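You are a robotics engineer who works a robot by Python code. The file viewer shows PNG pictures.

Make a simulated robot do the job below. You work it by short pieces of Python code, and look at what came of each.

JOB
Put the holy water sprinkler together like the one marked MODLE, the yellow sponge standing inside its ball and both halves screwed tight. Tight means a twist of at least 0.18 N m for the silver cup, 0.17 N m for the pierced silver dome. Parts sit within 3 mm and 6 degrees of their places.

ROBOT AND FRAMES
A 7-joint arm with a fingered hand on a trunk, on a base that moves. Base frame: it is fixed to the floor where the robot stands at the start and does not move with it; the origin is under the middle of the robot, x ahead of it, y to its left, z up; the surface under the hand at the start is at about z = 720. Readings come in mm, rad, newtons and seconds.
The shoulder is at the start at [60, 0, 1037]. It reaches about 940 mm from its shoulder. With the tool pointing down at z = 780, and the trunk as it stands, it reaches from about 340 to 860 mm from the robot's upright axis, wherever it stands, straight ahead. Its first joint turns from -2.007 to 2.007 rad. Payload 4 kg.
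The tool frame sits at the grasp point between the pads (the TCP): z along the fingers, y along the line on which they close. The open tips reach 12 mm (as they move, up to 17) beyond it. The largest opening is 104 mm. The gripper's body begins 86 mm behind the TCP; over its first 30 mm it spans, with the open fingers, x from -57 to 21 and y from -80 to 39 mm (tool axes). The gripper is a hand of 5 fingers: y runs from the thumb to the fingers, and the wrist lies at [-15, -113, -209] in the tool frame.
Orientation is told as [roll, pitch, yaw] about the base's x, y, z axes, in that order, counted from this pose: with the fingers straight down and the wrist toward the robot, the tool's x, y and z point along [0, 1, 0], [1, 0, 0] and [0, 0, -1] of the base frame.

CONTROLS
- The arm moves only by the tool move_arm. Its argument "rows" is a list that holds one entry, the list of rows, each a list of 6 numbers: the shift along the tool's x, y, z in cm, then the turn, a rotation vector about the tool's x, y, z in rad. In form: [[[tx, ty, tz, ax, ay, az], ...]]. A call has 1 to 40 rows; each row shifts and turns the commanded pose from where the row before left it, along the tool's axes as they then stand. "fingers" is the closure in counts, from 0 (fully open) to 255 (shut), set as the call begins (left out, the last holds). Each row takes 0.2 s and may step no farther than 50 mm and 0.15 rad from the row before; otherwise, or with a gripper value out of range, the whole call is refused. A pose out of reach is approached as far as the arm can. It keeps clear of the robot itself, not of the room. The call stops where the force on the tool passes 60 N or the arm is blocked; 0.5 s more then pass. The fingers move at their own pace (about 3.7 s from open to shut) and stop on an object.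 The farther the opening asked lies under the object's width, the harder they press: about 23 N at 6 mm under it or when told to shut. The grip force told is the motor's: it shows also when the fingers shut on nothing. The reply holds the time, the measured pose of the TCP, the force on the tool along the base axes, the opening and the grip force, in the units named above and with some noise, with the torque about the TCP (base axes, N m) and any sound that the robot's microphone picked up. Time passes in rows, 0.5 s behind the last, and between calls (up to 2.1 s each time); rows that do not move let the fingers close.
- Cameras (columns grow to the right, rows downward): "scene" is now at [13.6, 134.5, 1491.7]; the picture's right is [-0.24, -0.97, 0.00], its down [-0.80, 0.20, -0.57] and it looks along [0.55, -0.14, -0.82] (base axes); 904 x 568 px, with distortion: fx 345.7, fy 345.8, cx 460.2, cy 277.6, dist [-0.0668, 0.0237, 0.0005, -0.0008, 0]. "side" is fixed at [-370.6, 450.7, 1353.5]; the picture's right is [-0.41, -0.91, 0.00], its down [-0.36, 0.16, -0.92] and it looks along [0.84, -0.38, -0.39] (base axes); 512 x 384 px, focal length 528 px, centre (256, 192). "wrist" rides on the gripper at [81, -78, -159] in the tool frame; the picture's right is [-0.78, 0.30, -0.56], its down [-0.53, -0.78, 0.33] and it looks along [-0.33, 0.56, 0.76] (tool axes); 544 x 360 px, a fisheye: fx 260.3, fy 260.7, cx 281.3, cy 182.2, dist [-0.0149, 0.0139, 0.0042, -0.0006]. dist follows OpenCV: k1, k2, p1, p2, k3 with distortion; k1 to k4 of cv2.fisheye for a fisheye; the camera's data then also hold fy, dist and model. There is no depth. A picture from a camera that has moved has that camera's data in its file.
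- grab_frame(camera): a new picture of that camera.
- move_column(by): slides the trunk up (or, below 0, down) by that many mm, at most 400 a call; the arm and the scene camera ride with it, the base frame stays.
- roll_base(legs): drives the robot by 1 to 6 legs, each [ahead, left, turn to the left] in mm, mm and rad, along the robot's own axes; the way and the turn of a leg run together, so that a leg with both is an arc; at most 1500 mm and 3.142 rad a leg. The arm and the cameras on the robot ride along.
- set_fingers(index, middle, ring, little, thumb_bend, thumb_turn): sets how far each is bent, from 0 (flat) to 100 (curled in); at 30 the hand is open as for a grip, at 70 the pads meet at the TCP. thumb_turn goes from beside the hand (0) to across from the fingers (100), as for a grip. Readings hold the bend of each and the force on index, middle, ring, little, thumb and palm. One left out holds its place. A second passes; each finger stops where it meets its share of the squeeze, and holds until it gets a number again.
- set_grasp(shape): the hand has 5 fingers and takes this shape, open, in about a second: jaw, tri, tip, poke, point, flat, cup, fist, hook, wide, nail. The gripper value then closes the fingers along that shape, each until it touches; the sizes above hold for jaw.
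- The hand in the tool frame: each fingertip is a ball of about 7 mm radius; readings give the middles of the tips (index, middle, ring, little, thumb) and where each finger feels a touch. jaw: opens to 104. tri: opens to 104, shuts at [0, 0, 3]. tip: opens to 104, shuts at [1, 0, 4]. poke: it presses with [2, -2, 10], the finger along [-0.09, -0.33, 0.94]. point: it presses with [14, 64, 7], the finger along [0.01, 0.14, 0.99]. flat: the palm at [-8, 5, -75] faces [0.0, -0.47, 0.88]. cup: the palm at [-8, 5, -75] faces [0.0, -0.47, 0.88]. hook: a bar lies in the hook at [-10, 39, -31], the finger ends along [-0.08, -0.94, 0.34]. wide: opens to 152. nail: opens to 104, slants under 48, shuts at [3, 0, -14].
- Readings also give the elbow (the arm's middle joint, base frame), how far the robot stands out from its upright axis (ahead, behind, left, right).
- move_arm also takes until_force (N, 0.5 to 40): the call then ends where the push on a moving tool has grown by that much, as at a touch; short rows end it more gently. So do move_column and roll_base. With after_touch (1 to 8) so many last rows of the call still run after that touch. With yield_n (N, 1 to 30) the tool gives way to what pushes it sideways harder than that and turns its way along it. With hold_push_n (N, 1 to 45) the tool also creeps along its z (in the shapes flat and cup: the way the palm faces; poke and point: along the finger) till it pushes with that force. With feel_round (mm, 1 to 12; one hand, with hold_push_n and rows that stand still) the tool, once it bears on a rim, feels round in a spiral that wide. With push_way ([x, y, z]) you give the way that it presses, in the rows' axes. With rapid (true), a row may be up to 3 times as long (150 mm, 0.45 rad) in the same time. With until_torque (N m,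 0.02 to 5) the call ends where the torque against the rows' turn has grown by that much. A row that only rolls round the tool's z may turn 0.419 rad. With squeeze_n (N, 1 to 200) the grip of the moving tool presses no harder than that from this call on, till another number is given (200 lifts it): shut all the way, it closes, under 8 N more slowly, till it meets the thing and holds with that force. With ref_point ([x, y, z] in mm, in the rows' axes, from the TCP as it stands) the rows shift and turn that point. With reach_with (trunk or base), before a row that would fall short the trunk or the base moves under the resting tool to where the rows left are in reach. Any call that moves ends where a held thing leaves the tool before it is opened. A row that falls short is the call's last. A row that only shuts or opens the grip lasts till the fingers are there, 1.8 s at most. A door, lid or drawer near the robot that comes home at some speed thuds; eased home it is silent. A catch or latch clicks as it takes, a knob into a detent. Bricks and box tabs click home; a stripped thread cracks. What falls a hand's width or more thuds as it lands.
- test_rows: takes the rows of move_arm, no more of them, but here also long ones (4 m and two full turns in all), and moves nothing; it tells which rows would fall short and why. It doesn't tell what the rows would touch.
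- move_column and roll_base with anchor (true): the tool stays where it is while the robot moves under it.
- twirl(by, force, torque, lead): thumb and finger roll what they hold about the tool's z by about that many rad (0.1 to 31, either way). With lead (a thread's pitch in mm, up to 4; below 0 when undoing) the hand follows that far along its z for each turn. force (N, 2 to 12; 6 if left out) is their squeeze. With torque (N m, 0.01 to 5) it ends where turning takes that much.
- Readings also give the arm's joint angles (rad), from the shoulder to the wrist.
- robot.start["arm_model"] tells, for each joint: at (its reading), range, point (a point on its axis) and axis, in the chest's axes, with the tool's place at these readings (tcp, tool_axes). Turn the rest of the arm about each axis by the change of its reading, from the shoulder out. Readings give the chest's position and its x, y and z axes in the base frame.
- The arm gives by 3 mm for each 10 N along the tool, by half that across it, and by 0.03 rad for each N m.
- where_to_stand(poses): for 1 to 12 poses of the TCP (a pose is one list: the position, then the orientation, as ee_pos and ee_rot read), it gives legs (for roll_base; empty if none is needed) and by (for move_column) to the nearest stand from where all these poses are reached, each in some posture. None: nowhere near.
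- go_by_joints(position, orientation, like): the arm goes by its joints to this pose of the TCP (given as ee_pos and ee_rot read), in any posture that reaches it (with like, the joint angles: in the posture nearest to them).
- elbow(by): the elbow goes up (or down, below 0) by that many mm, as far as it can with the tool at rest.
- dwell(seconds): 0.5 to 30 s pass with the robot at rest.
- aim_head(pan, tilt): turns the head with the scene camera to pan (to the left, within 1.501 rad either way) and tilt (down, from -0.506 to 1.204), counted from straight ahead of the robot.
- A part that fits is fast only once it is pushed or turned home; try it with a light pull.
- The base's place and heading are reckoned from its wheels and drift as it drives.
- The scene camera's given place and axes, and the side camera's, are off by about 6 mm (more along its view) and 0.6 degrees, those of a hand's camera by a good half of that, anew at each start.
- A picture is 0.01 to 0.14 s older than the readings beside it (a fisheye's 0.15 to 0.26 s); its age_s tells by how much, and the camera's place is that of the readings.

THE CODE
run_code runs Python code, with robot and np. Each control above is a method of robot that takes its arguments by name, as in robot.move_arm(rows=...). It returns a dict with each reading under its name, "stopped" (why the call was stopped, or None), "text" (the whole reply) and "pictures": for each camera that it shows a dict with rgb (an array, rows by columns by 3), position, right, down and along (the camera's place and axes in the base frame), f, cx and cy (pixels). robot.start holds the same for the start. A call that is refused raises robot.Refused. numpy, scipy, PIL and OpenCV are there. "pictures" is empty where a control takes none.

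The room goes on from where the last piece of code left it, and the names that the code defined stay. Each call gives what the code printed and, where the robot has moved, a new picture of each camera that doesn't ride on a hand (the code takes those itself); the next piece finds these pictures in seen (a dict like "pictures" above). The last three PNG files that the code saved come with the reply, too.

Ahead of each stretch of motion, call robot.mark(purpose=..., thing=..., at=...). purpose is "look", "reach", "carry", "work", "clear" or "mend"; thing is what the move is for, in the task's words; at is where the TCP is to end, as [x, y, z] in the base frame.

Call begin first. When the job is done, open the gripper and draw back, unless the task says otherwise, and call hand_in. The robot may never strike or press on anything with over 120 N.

Request:
begin()

```text
The code runs in /workdir/runs/start0.
time: 0.0
ee_pos: [451.7, -103.8, 1010.4]
ee_rot: [0.0, 0.0, 0.001]
force: [0.4, 0.0, -0.1]
moment: [0.05, -0.02, -0.04]
opening: 103.8
grip_force: 0.0
shape: jaw
bend: [30.0, 30.0, 30.0, 30.0, 30.0, 97.0]
finger forces: [0.0, 0.0, 0.0, 0.1, 0.0, 0.0]
fingertips: [[5.4, 57.7, 3.4], [-11.4, 58.9, 4.1], [-28.2, 58.8, 0.2], [-43.2, 57.1, -19.5], [-0.1, -59.0, 1.6]]
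joint angles: [1.883, 0.426, 1.74, 2.084, -0.531, 0.531, 0.112]
elbow: [15.0, -137.1, 1355.9]
trunk travel left (down, up): [-617.0, 373.0]
robot x, y, heading: [2.0, -0.3, 0.001]
stands out: [528.0, 276.0, 276.0, 276.0]
chest position: [2.1, 0.3, 1036.4]
chest axes: [[1.0, 0.0, -0.0006], [0.0, 1.0, 0.0], [0.0006, 0.0, 1.0]]
head pan, tilt: [-0.246, 0.969]
at 0 s; pictures: scene, side
```

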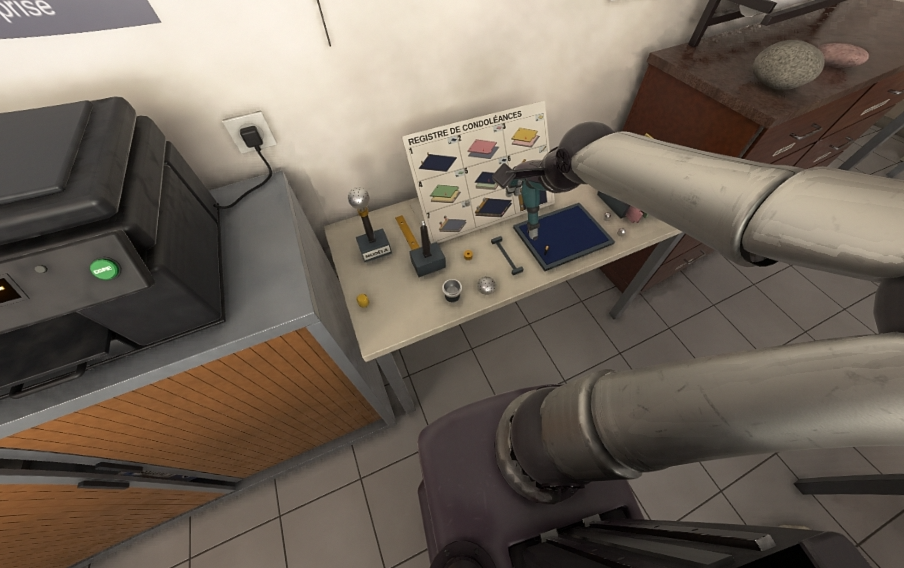

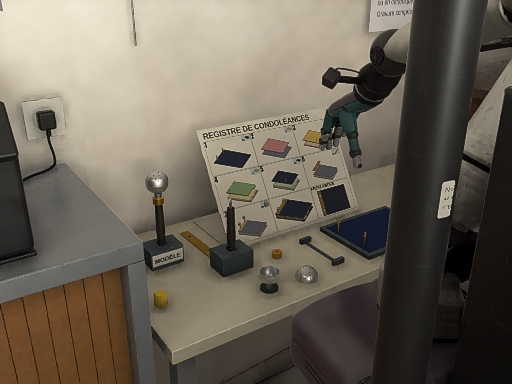

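```python
from PIL import Image
import cv2
print(robot.start.keys())
print(robot.start['arm_model'])
P=robot.start['pictures']
for k,v in P.items():
    print(k,{a:(b if a!='rgb' else b.shape) for a,b in v.items()})
def crop(p,box,s,name):
    im=Image.fromarray(p['rgb'] if isinstance(p,dict) else p).crop(box)
    im=im.resize((int(im.width*s),int(im.height*s)),Image.BICUBIC); im.save(name)
crop(P['scene'],(320,170,560,330),5,'a.png')
crop(P['side'],(130,160,360,320),5,'b.png')
w=robot.grab_frame(camera='wrist')
print({a:(b if a!='rgb' else b.shape) for a,b in w['pictures']['wrist'].items()})
crop(w['pictures']['wrist'],(0,0,544,360),2,'c.png')
```

```text
dict_keys(['stopped', 'text', 'time', 'ee_pos', 'ee_rot', 'force', 'moment', 'opening', 'grip_force', 'shape', 'bend', 'finger forces', 'fingertips', 'joint angles', 'elbow', 'trunk travel left (down, up)', 'robot x, y, heading', 'stands out', 'chest position', 'chest axes', 'head pan, tilt', 'pictures', 'arm_model'])
{'at': [1.88373, 0.42656, 1.73974, 2.08427, -0.53075, 0.53023, 0.11118], 'range': [[-1.95477, 1.95477], [-0.31416, 2.70526], [-2.56563, 2.56563], [0.03491, 2.6529], [-2.86234, 2.86234], [-2.00713, 2.00713], [-3.00197, 3.00197]], 'point': [[59.5, 0.0, -99.9], [59.4, 0.0, 0.1], [46.0, -41.3, 95.7], [14.7, -137.8, 318.8], [117.8, -131.5, 275.5], [336.9, -118.2, 183.6], [379.1, -118.2, 127.8]], 'axis': [[0.0006, 0.0, -1.0], [0.9514, -0.3079, 0.0005], [-0.1279, -0.3937, 0.9103], [0.116, 0.9056, 0.4079], [0.9208, 0.0559, -0.386], [-0.0884, 0.9938, -0.067], [0.6023, -0.0002, -0.7983]], 'slides': [False, False, False, False, False, False, False], 'tcp': [450.5, -103.2, -25.5], 'tool_axes': [[0.0001, 1.0, -0.0002], [1.0, -0.0001, 0.0006], [0.0006, -0.0002, -1.0]]}
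scene {'position': array([  13.6,  134.5, 1491.7]), 'right': array([-2.434e-01, -9.699e-01,  1.000e-04]), 'down': array([-0.7993,  0.2005, -0.5666]), 'along': array([ 0.5495, -0.138 , -0.824 ]), 'f': 345.7, 'cx': 460.2, 'cy': 277.6, 'fy': 345.8, 'dist': array([-0.0668,  0.0237,  0.0005, -0.0008,  0.    ]), 'model': 'radial', 'age_s': 0.038, 'rgb': (568, 904, 3)}
wrist {'position': array([ 372. ,  -21.3, 1169.6]), 'right': array([ 0.2971, -0.7757,  0.5568]), 'down': array([-0.7763, -0.5357, -0.3321]), 'along': array([ 0.5559, -0.3337, -0.7614]), 'f': 260.3, 'cx': 281.3, 'cy': 182.2, 'fy': 260.7, 'dist': array([-0.0149,  0.0139,  0.0042, -0.0006]), 'model': 'fisheye', 'age_s': 0.202, 'rgb': (360, 544, 3)}
side {'position': array([-370.6,  450.7, 1353.5]), 'right': array([-0.4141, -0.9102,  0.    ]), 'down': array([-0.3559,  0.1619, -0.9204]), 'along': array([ 0.8378, -0.3811, -0.391 ]), 'f': 527.5, 'cx': 256.0, 'cy': 192.0, 'age_s': 0.028, 'rgb': (384, 512, 3)}
{'position': array([ 372. ,  -21.3, 1169.6]), 'right': array([ 0.2971, -0.7757,  0.5568]), 'down': array([-0.7763, -0.5357, -0.3321]), 'along': array([ 0.5559, -0.3337, -0.7614]), 'f': 260.3, 'cx': 281.3, 'cy': 182.2, 'fy': 260.7, 'dist': array([-0.0149,  0.0139,  0.0042, -0.0006]), 'model': 'fisheye', 'age_s': 0.202, 'rgb': (360, 544, 3)}
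at 0 s; pictures: a.png, b.png, c.png
```

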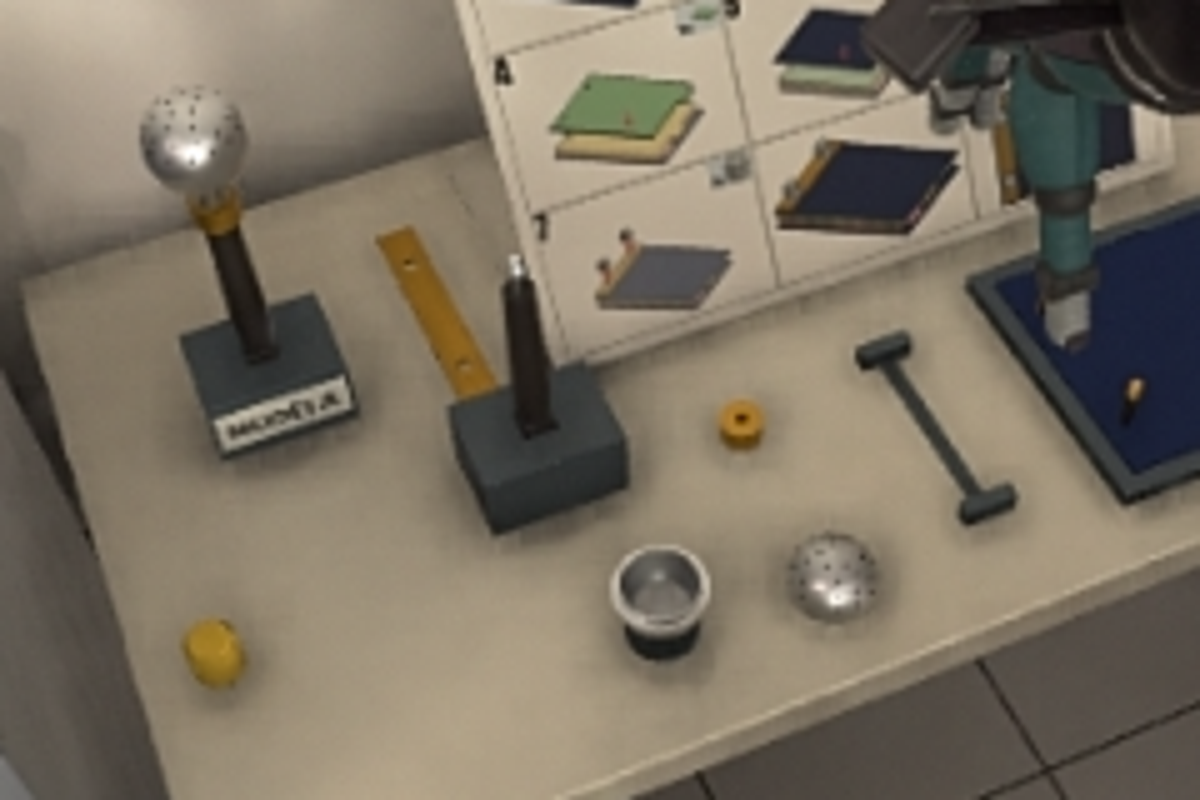

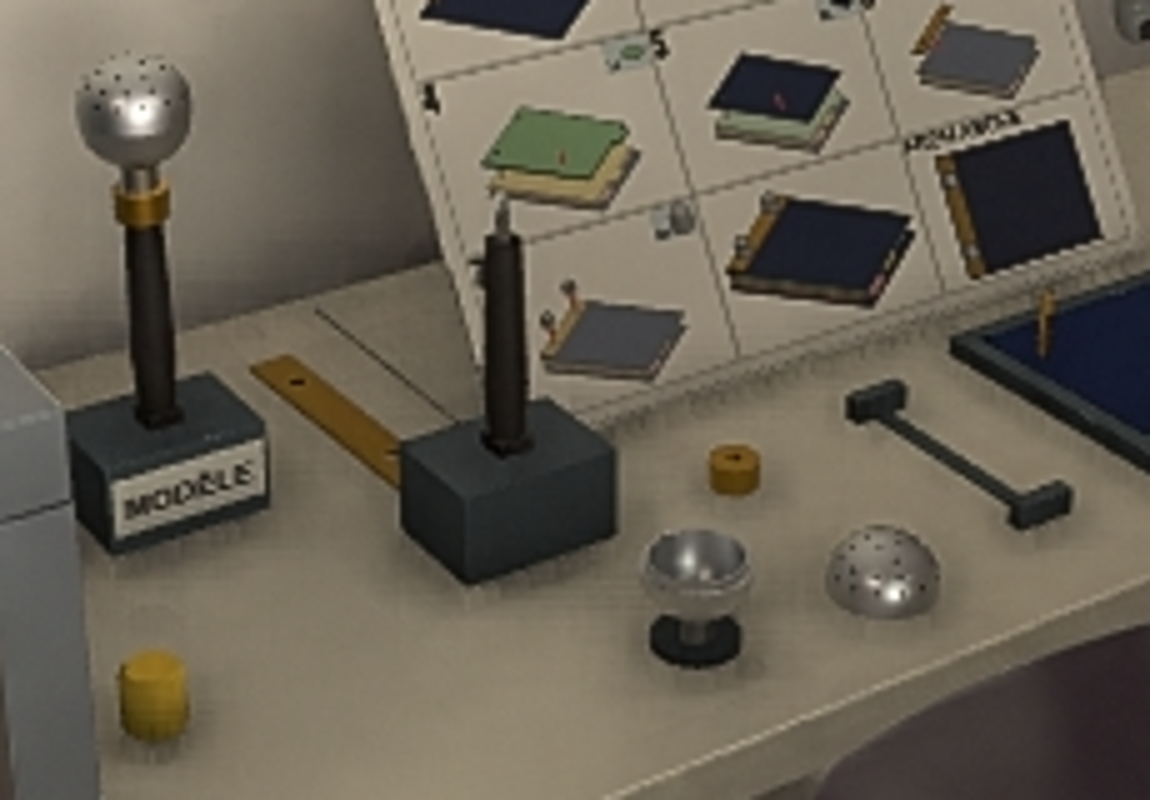

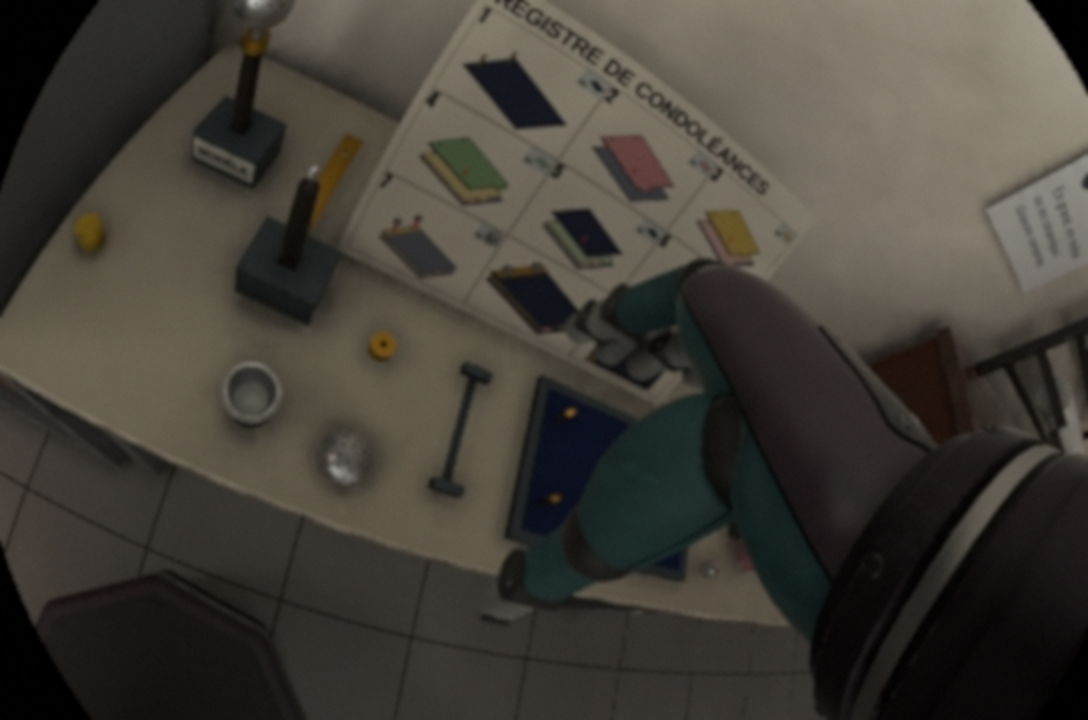

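```python
from scipy.spatial.transform import Rotation as Rot
from scipy.optimize import least_squares
np.set_printoptions(precision=3,suppress=True,linewidth=160)
def Kof(p): return np.array([[p['f'],0,p['cx']],[0,p.get('fy',p['f']),p['cy']],[0,0,1.]])
def Rof(p):
    R=np.stack([p['right'],p['down'],p['along']],1)
    u,s,vt=np.linalg.svd(R); return u@vt
def ray(p,uv):
    uv=np.array(uv,float).reshape(-1,1,2)
    m=p.get('model')
    if m=='fisheye': n=cv2.fisheye.undistortPoints(uv,Kof(p),np.array(p['dist']))
    elif m=='radial': n=cv2.undistortPoints(uv,Kof(p),np.array(p['dist']))
    else: n=cv2.undistortPoints(uv,Kof(p),None)
    n=n.reshape(-1,2); d=np.c_[n,np.ones(len(n))]@Rof(p).T
    d/=np.linalg.norm(d,axis=1,keepdims=True)
    return d[0] if len(d)==1 else d
def proj(p,X):
    X=np.array(X,float).reshape(-1,3); c=(X-p['position'])@Rof(p)
    m=p.get('model'); K=Kof(p)
    if m=='fisheye':
        r=np.hypot(c[:,0],c[:,1]); th=np.arctan2(r,c[:,2]); k=p['dist']
        td=th*(1+k[0]*th**2+k[1]*th**4+k[2]*th**6+k[3]*th**8)
        n=c[:,:2]*(td/np.maximum(r,1e-9))[:,None]
        uv=n*[K[0,0],K[1,1]]+[K[0,2],K[1,2]]
    else:
        uv=cv2.projectPoints(c,np.zeros(3),np.zeros(3),K,np.array(p['dist']) if m else None)[0].reshape(-1,2)
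    return uv[0] if len(uv)==1 else uv
def onz(p,uv,z):
    d=ray(p,uv); return p['position']+d*(z-p['position'][2])/d[2]
def tri(obs):
    A=np.zeros((3,3));b=np.zeros(3)
    for p,uv in obs:
        d=ray(p,uv);M=np.eye(3)-np.outer(d,d);A+=M;b+=M@p['position']
    X=np.linalg.solve(A,b)
    return X,[proj(p,X)-uv for p,uv in obs]
def avg(cam,n=8):
    fr=[robot.grab_frame(camera=cam)['pictures'][cam] for i in range(n)]
    p=dict(fr[-1]); p['rgbf']=np.mean([f['rgb'].astype(float) for f in fr],0); p['rgb']=p['rgbf'].round().astype(np.uint8)
    for k in ['position','right','down','along']: p[k]=np.mean([f[k] for f in fr],0)
    return p
def zoom(p,box,s,name=None,gain=1,gamma=1,grid=True,pts=None):
    a=p.get('rgbf',p['rgb']).astype(np.float32)
    x0,y0,x1,y1=box
    M=np.array([[1/s,0,x0-0.5+0.5/s],[0,1/s,y0-0.5+0.5/s]])
    b=cv2.warpAffine(a,M,(int((x1-x0)*s),int((y1-y0)*s)),flags=cv2.INTER_CUBIC|cv2.WARP_INVERSE_MAP)
    b=(255*np.clip(b*gain/255,0,1)**gamma).astype(np.uint8).copy()
    if grid:
        st=10 if s>=5 else 20 if s>=3 else 50
        for x in range((x0+st-1)//st*st,x1,st):
            X=int((x-x0+.5)*s); cv2.line(b,(X,0),(X,8),(0,255,255),1); cv2.putText(b,str(x),(X-12,20),0,.4,(0,255,255),1)
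        for y in range((y0+st-1)//st*st,y1,st):
            Y=int((y-y0+.5)*s); cv2.line(b,(0,Y),(8,Y),(0,255,255),1); cv2.putText(b,str(y),(10,Y+4),0,.4,(0,255,255),1)
    if pts is not None:
        for q in np.array(pts).reshape(-1,2):
            cv2.circle(b,(int(round((q[0]-x0+.5)*s-.5)),int(round((q[1]-y0+.5)*s-.5))),1,(255,0,0),-1)
    if name: Image.fromarray(b).save(name)
    return b
S0=avg('scene');D0=avg('side');W0=avg('wrist')
zoom(S0,(340,180,510,315),7,'a.png');zoom(D0,(135,165,330,315),6.5,'b.png',gain=1.3);zoom(W0,(30,0,220,260),5,'c.png',gain=1.6)
print(robot.grab_frame(camera='side')['text'])
```

```text
taken
at 0 s; pictures: a.png, b.png, c.png
```

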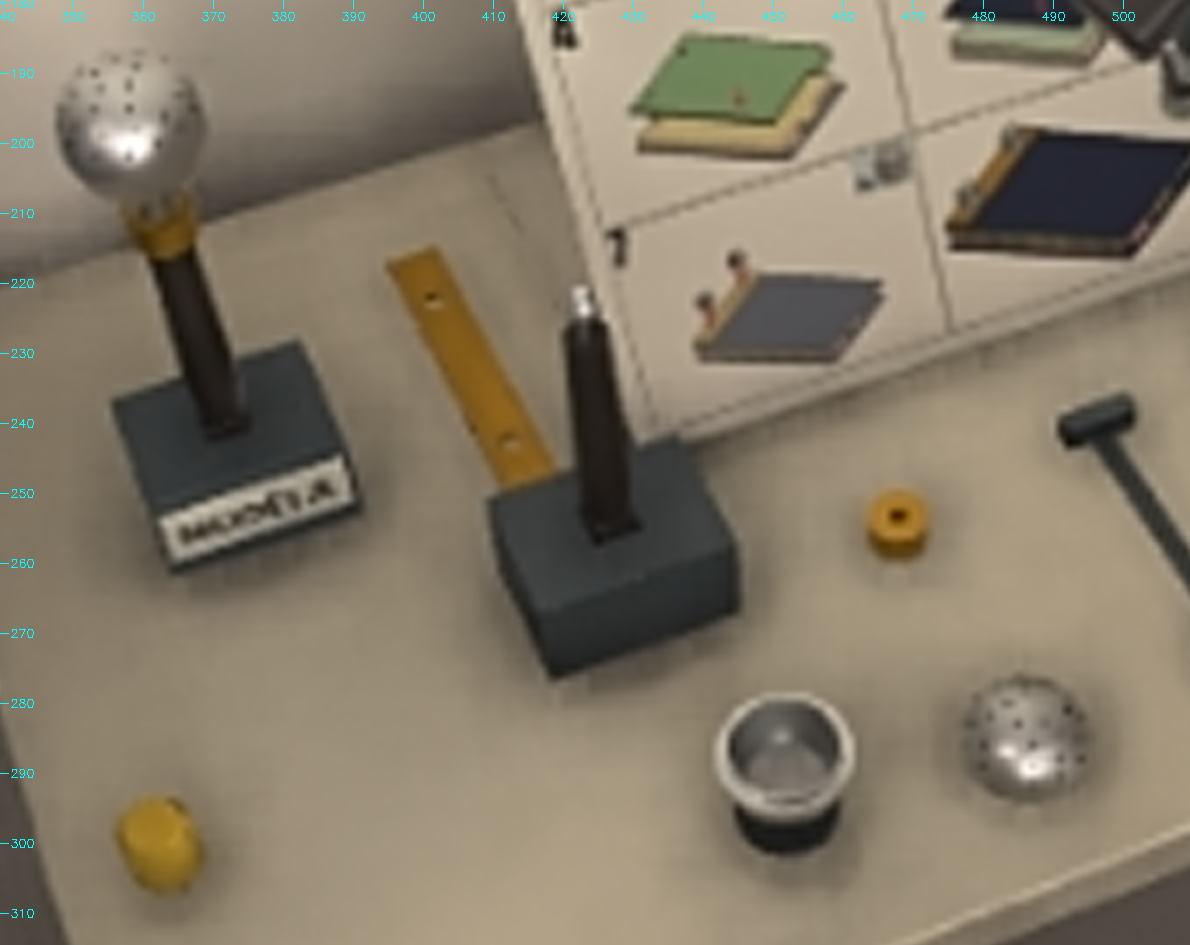

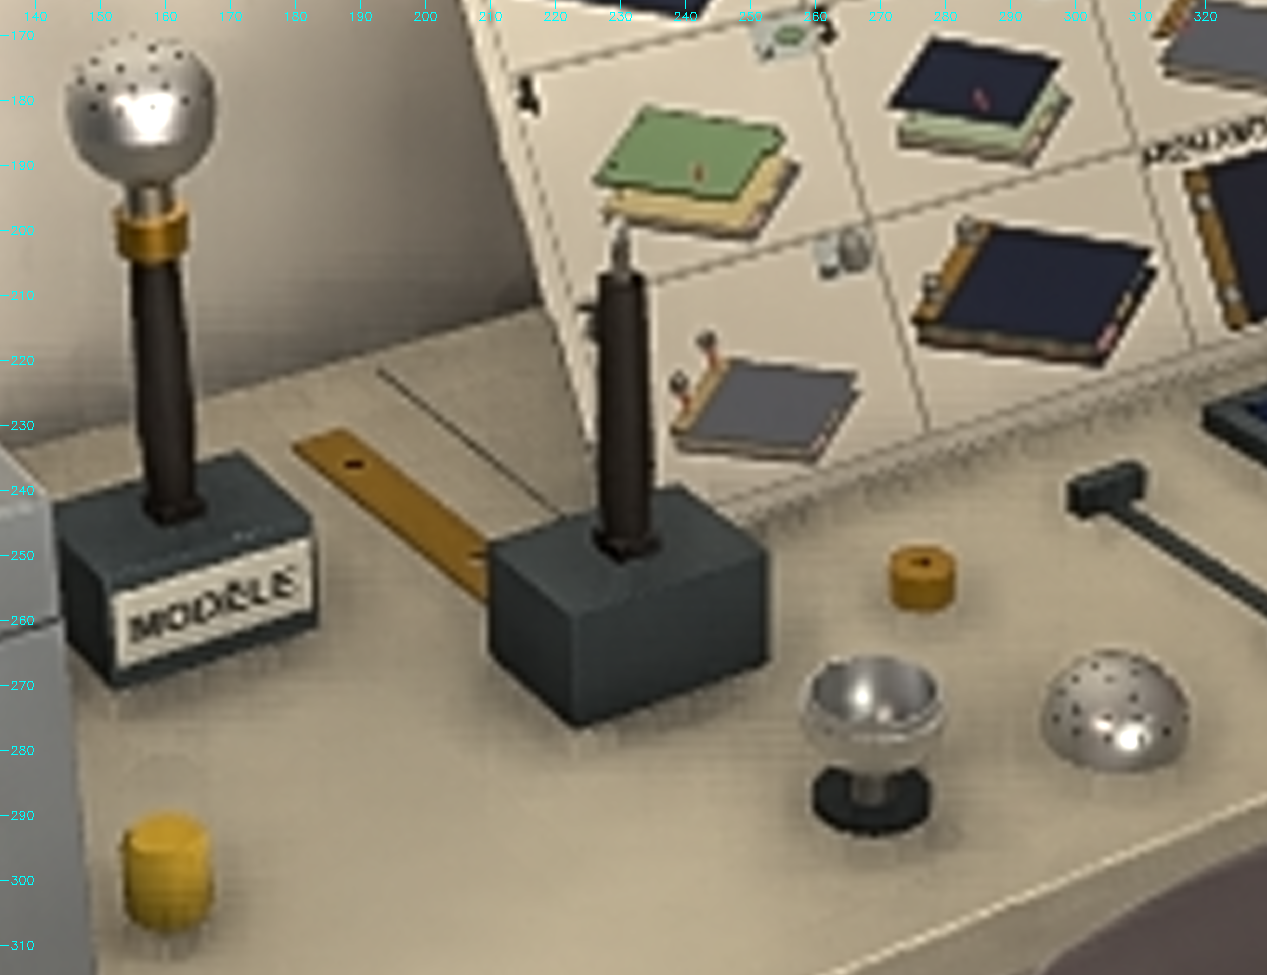

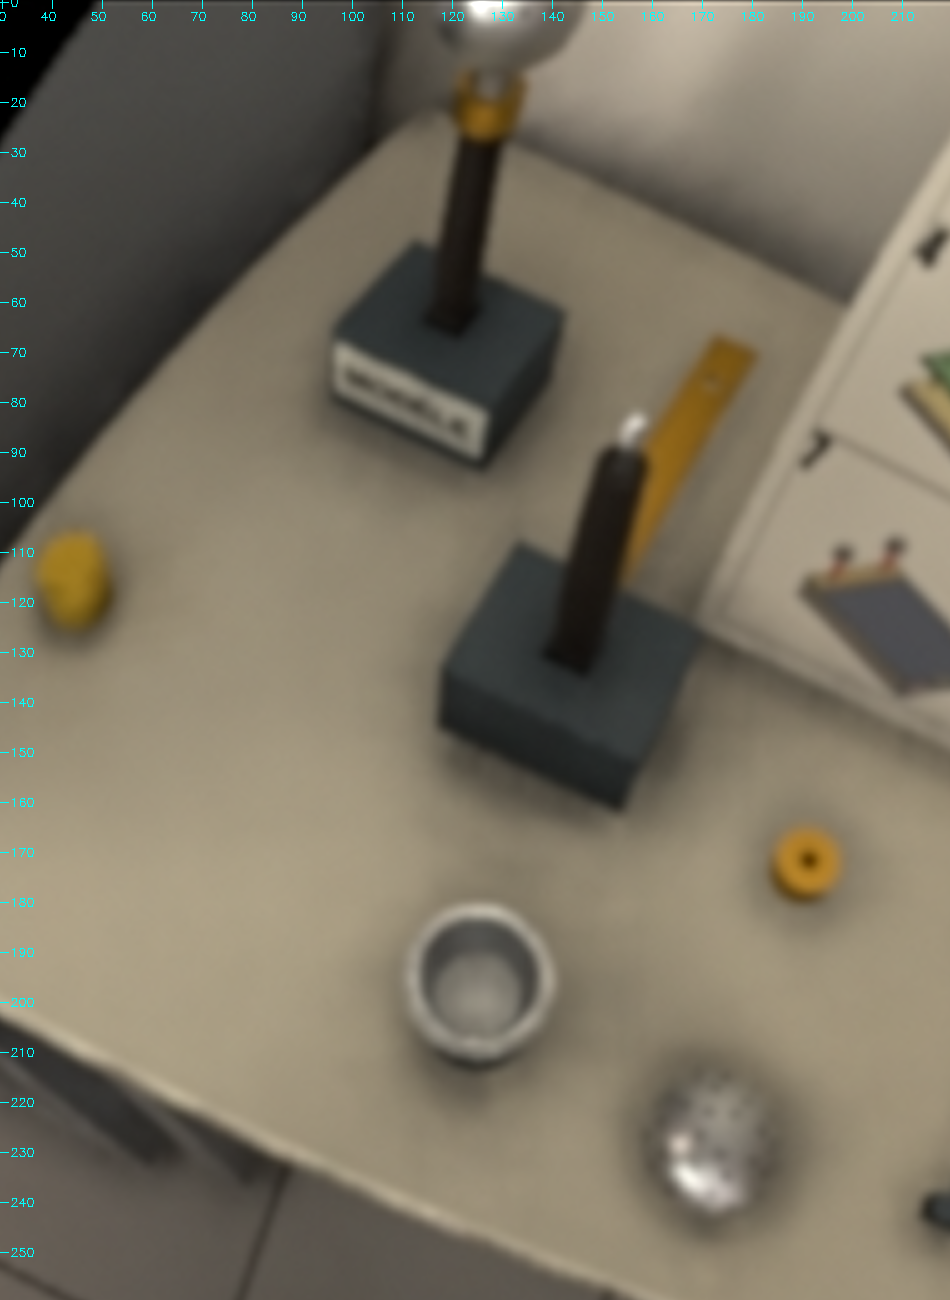

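```python
def uz(X,Y,x0,y0,s): return np.array([x0-.5+(X+.5)/s,y0-.5+(Y+.5)/s])
sc=dict(stud=(581,290),collar=(898,516),cup=(785,750),tfl=(546,612),bfl=(553,680),tfr=(738,543),bfr=(740,610),tbl=(488,497),tbr=(677,433),mtbl=(111,402),mtbr=(300,341),mbfl=(171,576),mbfr=(363,510),rh=(433,298),sponge=(155,829),ball=(131,124),dome=(1027,741))
sd=dict(stud=(620,222),collar=(922,562),cup=(874,692),tfl=(575,612),bfl=(579,729),tfr=(769,549),bfr=(769,660),tbl=(487,543),tbr=(677,484),mtbr=(239,451),mbfl=(114,690),mbfr=(319,626),rh=(354,464),sponge=(165,836),ball=(141,110))
wr=dict(stud=(637,419),collar=(809,860),cup=(480,976),tfl=(443,668),bfl=(438,726),tfr=(645,758),bfr=(622,812),tbl=(520,540),tbr=(704,624),mtbl=(415,240),mtbr=(567,312),mbfl=(333,395),mbfr=(484,472),rh=(712,379),sponge=(70,562),dome=(712,1145))
O=[(S0,{k:uz(*v,340,180,7) for k,v in sc.items()}),(D0,{k:uz(*v,135,165,6.5) for k,v in sd.items()}),(W0,{k:uz(*v,30,0,5) for k,v in wr.items()})]
names=list(sc)
X0={}
for n in names:
    X,r=tri([(p,o[n]) for p,o in O if n in o]); X0[n]=X; print(n,X,np.round(r,1).tolist())
def pert(p,d):
    q=dict(p); R=Rot.from_rotvec(d[3:]).as_matrix()@Rof(p)
    q['position']=p['position']+d[:3]; q['right'],q['down'],q['along']=R.T; return q
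def res(x):
    r=[]
    for i,(p,o) in enumerate(O):
        d=x[6*i:6*i+6]; q=pert(p,d); s=.55 if i==2 else 1
        r+=list(d[:3]/(4*s))+list(d[3:]/(.006*s))
        for n in o: r+=list((proj(q,x[18+3*names.index(n):][:3])-o[n])/(.4 if n not in('dome',) else 2))
    zs=[x[18+3*names.index(n)+2] for n in ['bfl','bfr','mbfl','mbfr']]
    r+=list((zs-np.mean(zs))/.3)
    return np.array(r)
s=least_squares(res,np.r_[np.zeros(18),np.concatenate([X0[n] for n in names])])
print(s.cost,s.x[:18].reshape(3,6))
X1={n:s.x[18+3*i:][:3] for i,n in enumerate(names)}
for n in names: print(n,X1[n])
S0c,D0c,W0c=[pert(O[i][0],s.x[6*i:6*i+6]) for i in range(3)]
def mmpp(p,X): return ((X-p['position'])@p['along'])/p['f']
for n in ['collar','cup','sponge','dome','stud','ball']: print(n,mmpp(D0c,X1[n]),mmpp(S0c,X1[n]))
```

```text
stud [586.552  77.382 900.159] [[1.8, -0.5], [-0.6, 0.9], [-1.5, -1.8]]
collar [583.352 -33.336 750.271] [[1.1, -0.8], [-0.7, 0.4], [-1.3, 0.2]]
cup [475.131  37.686 773.626] [[1.0, -1.6], [-0.6, 1.0], [-1.7, 0.7]]
tfl [551.583 108.947 778.803] [[1.2, -1.6], [-0.2, 1.3], [-1.9, -0.5]]
bfl [551.862 109.907 734.668] [[1.5, -1.4], [-0.7, 1.0], [-1.8, -0.0]]
tfr [565.828  33.518 778.608] [[1.2, -1.5], [-0.5, 0.9], [-1.9, 0.2]]
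bfr [564.877  34.332 736.138] [[1.3, -1.1], [-0.6, 0.7], [-1.5, -0.0]]
tbl [608.84  119.839 778.623] [[1.7, -1.1], [-0.5, 1.1], [-1.7, -0.9]]
tbr [621.014  44.993 780.298] [[1.3, -1.0], [-0.8, 0.5], [-1.5, 0.1]]
mtbl [714.264 265.315 753.078] [[0.0, 0.0], [0.0, -0.0]]
mtbr [706.872 178.712 778.719] [[2.0, -1.2], [-0.4, 1.5], [-1.7, -1.6]]
mbfl [639.701 245.795 733.632] [[2.2, -1.8], [-0.9, 1.6], [-2.1, -0.7]]
mbfr [651.785 168.6   734.347] [[1.8, -1.2], [-0.5, 1.2], [-1.6, -1.0]]
rh [752.82  123.6   741.119] [[1.9, -0.9], [-0.7, 0.8], [-1.5, -1.0]]
sponge [509.273 259.593 757.09 ] [[1.7, -2.3], [-0.2, 2.4], [-2.3, -0.7]]
ball [658.092 215.64  939.535] [[0.7, 0.4], [-0.7, -0.5]]
dome [485.463 -56.2   721.608] [[0.2, 0.0], [-0.2, -0.3]]
12.779173611225827 [[ 4.964  0.014 -5.224  0.001 -0.002 -0.007]
 [-4.513  0.824 -2.036  0.     0.004  0.006]
 [-0.136 -0.253  2.196  0.001  0.001 -0.   ]]
stud [594.825  78.186 890.697]
collar [592.871 -35.142 736.498]
cup [480.185  38.042 763.91 ]
tfl [558.353 110.264 768.622]
bfl [558.836 111.172 723.494]
tfr [574.471  33.308 766.57 ]
bfr [572.961  34.19  723.489]
tbl [617.175 121.186 767.614]
tbr [631.439  45.034 767.551]
mtbl [704.896 258.046 766.373]
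mtbr [717.687 180.826 767.266]
mbfl [647.764 248.638 723.464]
mbfr [660.33  170.581 723.436]
rh [766.492 124.755 727.111]
sponge [514.034 262.422 749.195]
ball [684.271 214.849 919.979]
dome [483.846 -55.924 727.607]
collar 2.3453069203173484 2.7687224944544755
cup 2.093525338680288 2.4943407588057585
sponge 1.9984670053576312 2.4916441435157095
dome 2.193430882892631 2.624969668698509
stud 2.15241354549855 2.3583621572225866
ball 2.1753570644701252 2.375119267561758
at 0 s; pictures: none, as the robot has not moved
```

```python
a=zoom(D0,(140,165,180,215),14,gain=1.4);b=zoom(D0,(215,180,245,230),14,gain=1.4)
Image.fromarray(np.hstack([a,b])).save('a.png')
zoom(D0,(252,242,324,298),16,'b.png',gain=1.4)
zoom(S0,(436,244,504,306),16,'c.png',gain=1.2)
```

```text
at 0 s; pictures: a.png, b.png, c.png
```

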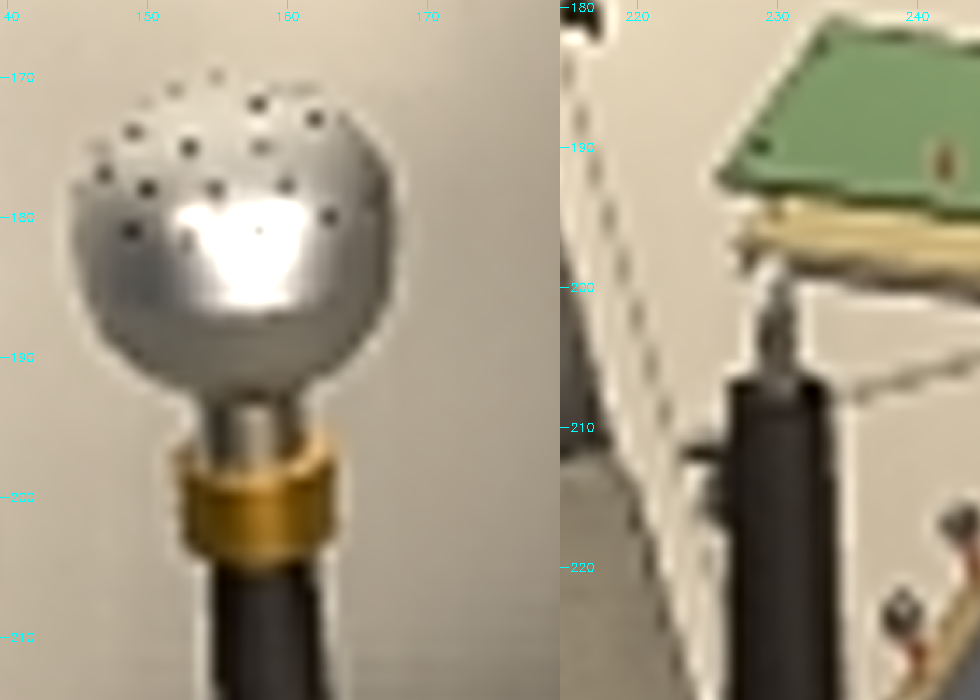

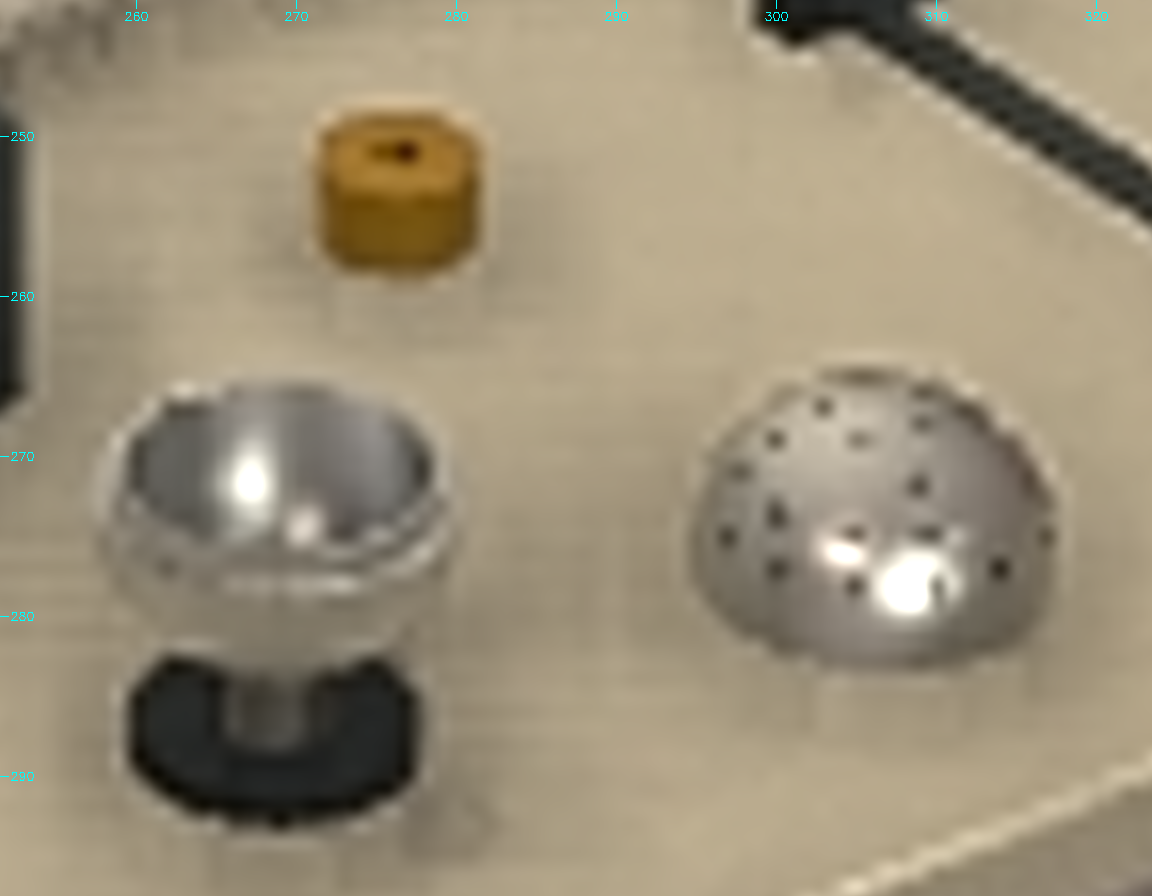

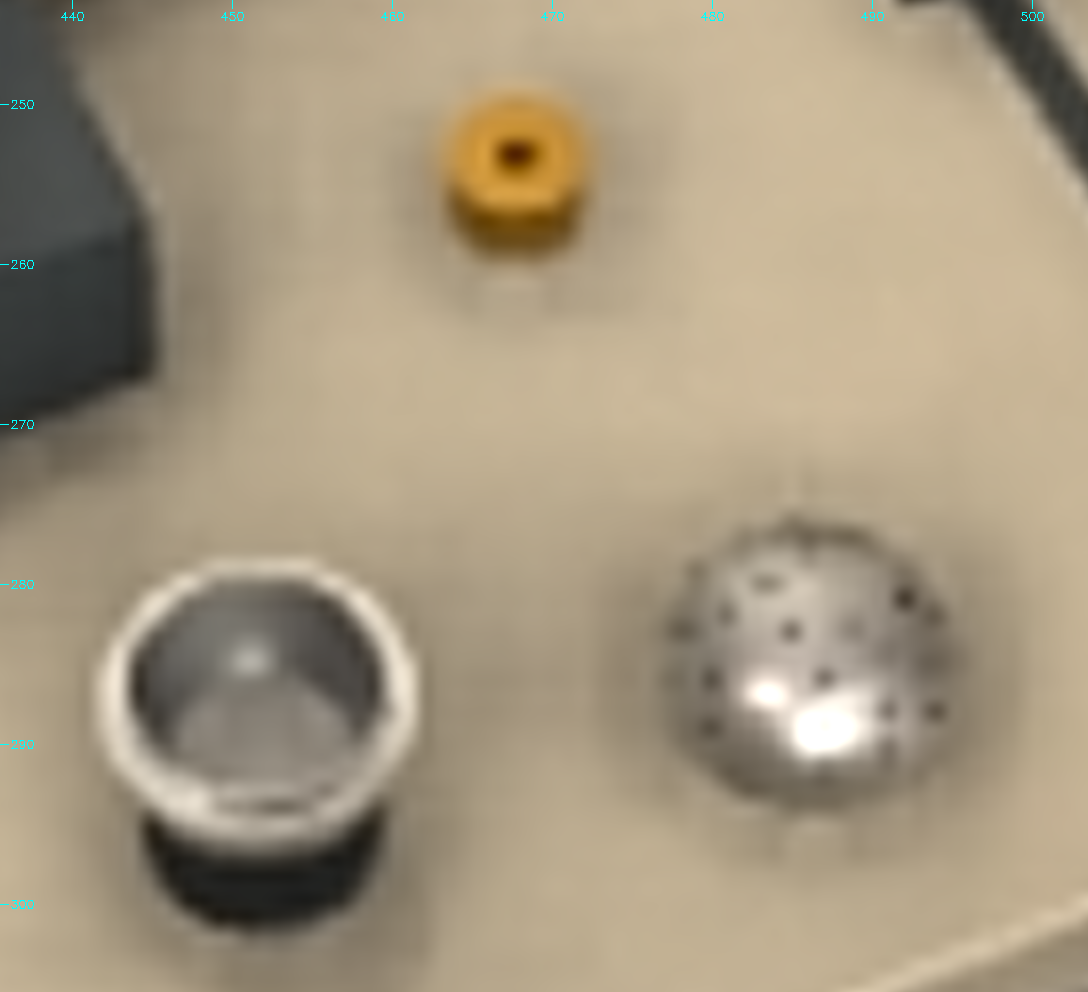

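```python
R0=np.array([[0,1,0],[1,0,0],[0,0,-1.]]).T
def Rtool(rpy): return Rot.from_euler('xyz',rpy).as_matrix()@R0
def mkrows(p0,Ra,poses):
    rows=[];p=np.array(p0,float);R=Ra
    for q,Q in poses:
        rows.append([float(v) for v in np.r_[R.T@(np.array(q)-p)/10,Rot.from_matrix(R.T@Q).as_rotvec()]]);p=np.array(q,float);R=Q
    return rows
last=robot.start
print(w.keys())
p0=np.array(last['ee_pos']);Ra=Rtool(last['ee_rot'])
for nm,pos in [('stud',[595,78,930]),('collar',[593,-35,735]),('cup',[480,38,760]),('sponge',[514,262,750]),('dome',[484,-56,735])]:
    for y in [2.0,1.4,0.7,0,-0.7,-1.4]:
        t=robot.test_rows(rows=[mkrows(p0,Ra,[(pos,Rtool([0,0,0])),(pos,Rtool([0,0,y]))])])
        print(nm,y,t['text'][:260])
# board bottom edge and top
for uv in [(432,243),(470,231),(510,218)]: print(onz(S0c,uv,723.5))
print(tri([(S0c,(402.5,136)),(D0c,(196,130))]))
print('cabinet',tri([(S0c,(314,313)),(D0c,(142,240))]),tri([(S0c,(284,170)),(D0c,(61,163))]))
```

```text
dict_keys(['stopped', 'text', 'taken', 'pictures'])
stud 2.0 every row is in reach
fingertips at the last pose, as now bent (base frame): [[565.0, 129.0, 928.0], [580.0, 137.0, 927.0], [596.0, 144.0, 931.0], [610.0, 148.0, 950.0], [619.0, 25.0, 929.0]]
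stud 1.4 every row is in reach
fingertips at the last pose, as now bent (base frame): [[599.0, 137.0, 928.0], [616.0, 135.0, 927.0], [632.0, 132.0, 931.0], [647.0, 127.0, 950.0], [585.0, 20.0, 929.0]]
stud 0.7 every row is in reach
fingertips at the last pose, as now bent (base frame): [[635.0, 120.0, 928.0], [647.0, 108.0, 927.0], [658.0, 95.0, 931.0], [666.0, 82.0, 950.0], [549.0, 40.0, 929.0]]
stud 0 every row is in reach
fingertips at the last pose, as now bent (base frame): [[653.0, 84.0, 928.0], [654.0, 67.0, 927.0], [654.0, 50.0, 931.0], [652.0, 35.0, 950.0], [536.0, 78.0, 929.0]]
stud -0.7 every row is in reach
fingertips at the last pose, as now bent (base frame): [[643.0, 46.0, 928.0], [633.0, 32.0, 927.0], [622.0, 19.0, 931.0], [610.0, 9.0, 950.0], [550.0, 116.0, 929.0]]
stud -1.4 every row is in reach
fingertips at the last pose, as now bent (base frame): [[610.0, 22.0, 928.0], [594.0, 18.0, 927.0], [577.0, 16.0, 931.0], [562.0, 15.0, 950.0], [585.0, 137.0, 929.0]]
collar 2.0 every row is in reach
fingertips at the last pose, as now bent (base frame): [[563.0, 16.0, 733.0], [578.0, 24.0, 732.0], [593.0, 31.0, 736.0], [608.0, 35.0, 755.0], [617.0, -88.0, 734.0]]
collar 1.4 every row is in reach
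fingertips at the last pose, as now bent (base frame): [[597.0, 24.0, 733.0], [613.0, 22.0, 732.0], [630.0, 19.0, 736.0], [645.0, 14.0, 755.0], [582.0, -93.0, 734.0]]
collar 0.7 every row is in reach
fingertips at the last pose, as now bent (base frame): [[633.0, 7.0, 733.0], [645.0, -5.0, 732.0], [656.0, -18.0, 736.0], [664.0, -31.0, 755.0], [547.0, -73.0, 734.0]]
collar 0 every row is in reach
fingertips at the last pose, as now bent (base frame): [[651.0, -29.0, 733.0], [651.0, -46.0, 732.0], [651.0, -63.0, 736.0], [649.0, -78.0, 755.0], [533.0, -35.0, 734.0]]
collar -0.7 every row is in reach
fingertips at the last pose, as now bent (base frame): [[641.0, -67.0, 733.0], [630.0, -81.0, 732.0], [620.0, -94.0, 736.0], [608.0, -104.0, 755.0], [547.0, 3.0, 734.0]]
collar -1.4 every row is in reach
fingertips at the last pose, as now bent (base frame): [[608.0, -91.0, 733.0], [592.0, -95.0, 732.0], [575.0, -98.0, 736.0], [560.0, -98.0, 755.0], [583.0, 24.0, 734.0]]
cup 2.0 every row is in reach
fingertips at the last pose, as now bent (base frame): [[450.0, 89.0, 758.0], [465.0, 97.0, 757.0], [480.0, 104.0, 761.0], [495.0, 108.0, 780.0], [504.0, -15.0, 759.0]]
cup 1.4 every row is in reach
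fingertips at the last pose, as now bent (base frame): [[484.0, 97.0, 758.0], [500.0, 95.0, 757.0], [517.0, 92.0, 761.0], [532.0, 87.0, 780.0], [469.0, -20.0, 759.0]]
cup 0.7 every row is in reach
fingertips at the last pose, as now bent (base frame): [[520.0, 80.0, 758.0], [532.0, 68.0, 757.0], [543.0, 55.0, 761.0], [551.0, 42.0, 780.0], [434.0, 1.0, 759.0]]
cup 0 every row is in reach
fingertips at the last pose, as now bent (base frame): [[538.0, 44.0, 758.0], [538.0, 27.0, 757.0], [538.0, 10.0, 761.0], [536.0, -5.0, 780.0], [421.0, 39.0, 759.0]]
cup -0.7 every row is in reach
fingertips at the last pose, as now bent (base frame): [[528.0, 6.0, 758.0], [517.0, -8.0, 757.0], [507.0, -21.0, 761.0], [495.0, -31.0, 780.0], [434.0, 77.0, 759.0]]
cup -1.4 every row is in reach
fingertips at the last pose, as now bent (base frame): [[495.0, -18.0, 758.0], [479.0, -22.0, 757.0], [462.0, -24.0, 761.0], [447.0, -25.0, 780.0], [470.0, 97.0, 759.0]]
sponge 2.0 every row is in reach
fingertips at the last pose, as now bent (base frame): [[484.0, 313.0, 748.0], [499.0, 321.0, 747.0], [515.0, 328.0, 751.0], [529.0, 332.0, 770.0], [538.0, 209.0, 749.0]]
sponge 1.4 every row is in reach
fingertips at the last pose, as now bent (base frame): [[518.0, 321.0, 748.0], [535.0, 319.0, 747.0], [552.0, 316.0, 751.0], [566.0, 311.0, 770.0], [504.0, 204.0, 749.0]]
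sponge 0.7 every row is in reach
fingertips at the last pose, as now bent (base frame): [[554.0, 304.0, 748.0], [566.0, 292.0, 747.0], [577.0, 279.0, 751.0], [585.0, 266.0, 770.0], [469.0, 224.0, 749.0]]
sponge 0 every row is in reach
fingertips at the last pose, as now bent (base frame): [[572.0, 268.0, 748.0], [573.0, 251.0, 747.0], [573.0, 234.0, 751.0], [571.0, 219.0, 770.0], [455.0, 262.0, 749.0]]
sponge -0.7 every row is in reach
fingertips at the last pose, as now bent (base frame): [[562.0, 230.0, 748.0], [552.0, 216.0, 747.0], [541.0, 203.0, 751.0], [530.0, 193.0, 770.0], [469.0, 300.0, 749.0]]
sponge -1.4 every row is in reach
fingertips at the last pose, as now bent (base frame): [[530.0, 206.0, 748.0], [513.0, 202.0, 747.0], [496.0, 200.0, 751.0], [481.0, 199.0, 770.0], [504.0, 321.0, 749.0]]
dome 2.0 every row is in reach
fingertips at the last pose, as now bent (base frame): [[454.0, -5.0, 733.0], [469.0, 3.0, 732.0], [484.0, 10.0, 736.0], [499.0, 14.0, 755.0], [508.0, -109.0, 734.0]]
dome 1.4 every row is in reach
fingertips at the last pose, as now bent (base frame): [[487.0, 3.0, 733.0], [504.0, 1.0, 732.0], [521.0, -2.0, 736.0], [536.0, -7.0, 755.0], [473.0, -114.0, 734.0]]
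dome 0.7 every row is in reach
fingertips at the last pose, as now bent (base frame): [[524.0, -14.0, 733.0], [536.0, -26.0, 732.0], [547.0, -39.0, 736.0], [555.0, -52.0, 755.0], [438.0, -93.0, 734.0]]
dome 0 every row is in reach
fingertips at the last pose, as now bent (base frame): [[541.0, -50.0, 733.0], [542.0, -67.0, 732.0], [542.0, -84.0, 736.0], [540.0, -99.0, 755.0], [424.0, -55.0, 734.0]]
dome -0.7 every row is in reach
fingertips at the last pose, as now bent (base frame): [[532.0, -88.0, 733.0], [521.0, -102.0, 732.0], [510.0, -115.0, 736.0], [499.0, -125.0, 755.0], [438.0, -17.0, 734.0]]
dome -1.4 every row is in reach
fingertips at the last pose, as now bent (base frame): [[499.0, -112.0, 733.0], [483.0, -116.0, 732.0], [466.0, -118.0, 736.0], [451.0, -119.0, 755.0], [473.0, 3.0, 734.0]]
[665.882  52.085 723.5  ]
[683.024 -66.304 723.5  ]
[ 703.945 -198.912  723.5  ]
(array([804.17 ,  81.044, 986.812]), [array([-0.26, -0.18]), array([0.266, 0.171])])
cabinet (array([367.366, 314.01 , 953.243]), [array([-0.852, -0.401]), array([0.896, 0.504])]) (array([819.682, 392.16 , 940.103]), [array([-1.912, -1.244]), array([1.872, 1.471])])
at 0 s; pictures: scene, side
```

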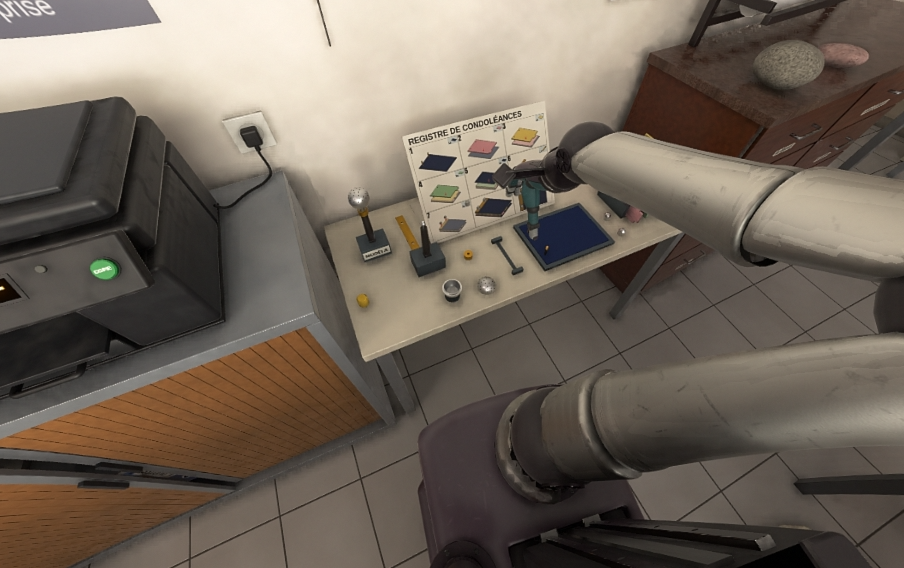

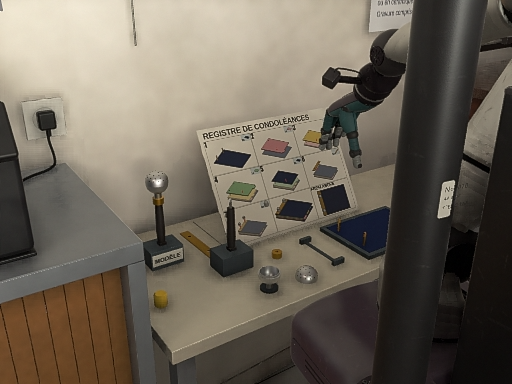

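```python
LOG=[]
def show(r,keys=('stopped','time','ee_pos','ee_rot','force','moment','opening','grip_force','bend','finger forces','fingertips','joint angles','elbow')):
    print(r['text'])
def keep(r):
    global last; last=r; LOG.append({k:v for k,v in r.items() if k!='pictures'}); return r
robot.mark(purpose='reach',thing='brass collar',at=[593,-35,736])
r=keep(robot.set_grasp(shape='tri'));show(r)
W=avg('wrist',3);print(W['position'],W['right'],W['along'])
zoom(W,(0,0,544,360),2,'a.png',gain=1.6)
D=avg('side',3);zoom(D,(300,50,420,180),6,'b.png',gain=1.5)
```

```text
time: 0.9
ee_pos: [451.7, -103.8, 1010.5]
ee_rot: [0.0, 0.0, 0.001]
force: [-0.5, 0.5, 0.0]
moment: [-0.02, 0.01, -0.02]
opening: 102.0
grip_force: 0.0
shape: tri
bend: [31.0, 30.0, 92.0, 92.0, 30.0, 97.0]
finger forces: [0.1, 0.1, 0.1, 0.0, 0.0, 0.0]
fingertips: [[8.2, 58.4, 3.0], [-9.3, 58.1, 4.2], [-25.0, -8.0, -49.7], [-36.3, -8.5, -55.3], [-0.1, -59.0, 1.6]]
joint angles: [1.885, 0.426, 1.74, 2.084, -0.531, 0.531, 0.112]
elbow: [15.0, -137.1, 1355.9]
trunk travel left (down, up): [-617.0, 373.0]
robot x, y, heading: [2.0, -0.3, 0.001]
stands out: [528.0, 276.0, 276.0, 276.0]
chest position: [2.1, 0.3, 1036.4]
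chest axes: [[1.0, 0.0, -0.0005], [0.0, 1.0, 0.0], [0.0005, 0.0, 1.0]]
head pan, tilt: [-0.246, 0.969]
[ 372.   -21.2 1169.7] [ 0.297 -0.776  0.557] [ 0.556 -0.334 -0.761]
at 1 s; pictures: scene, side, a.png, b.png
```

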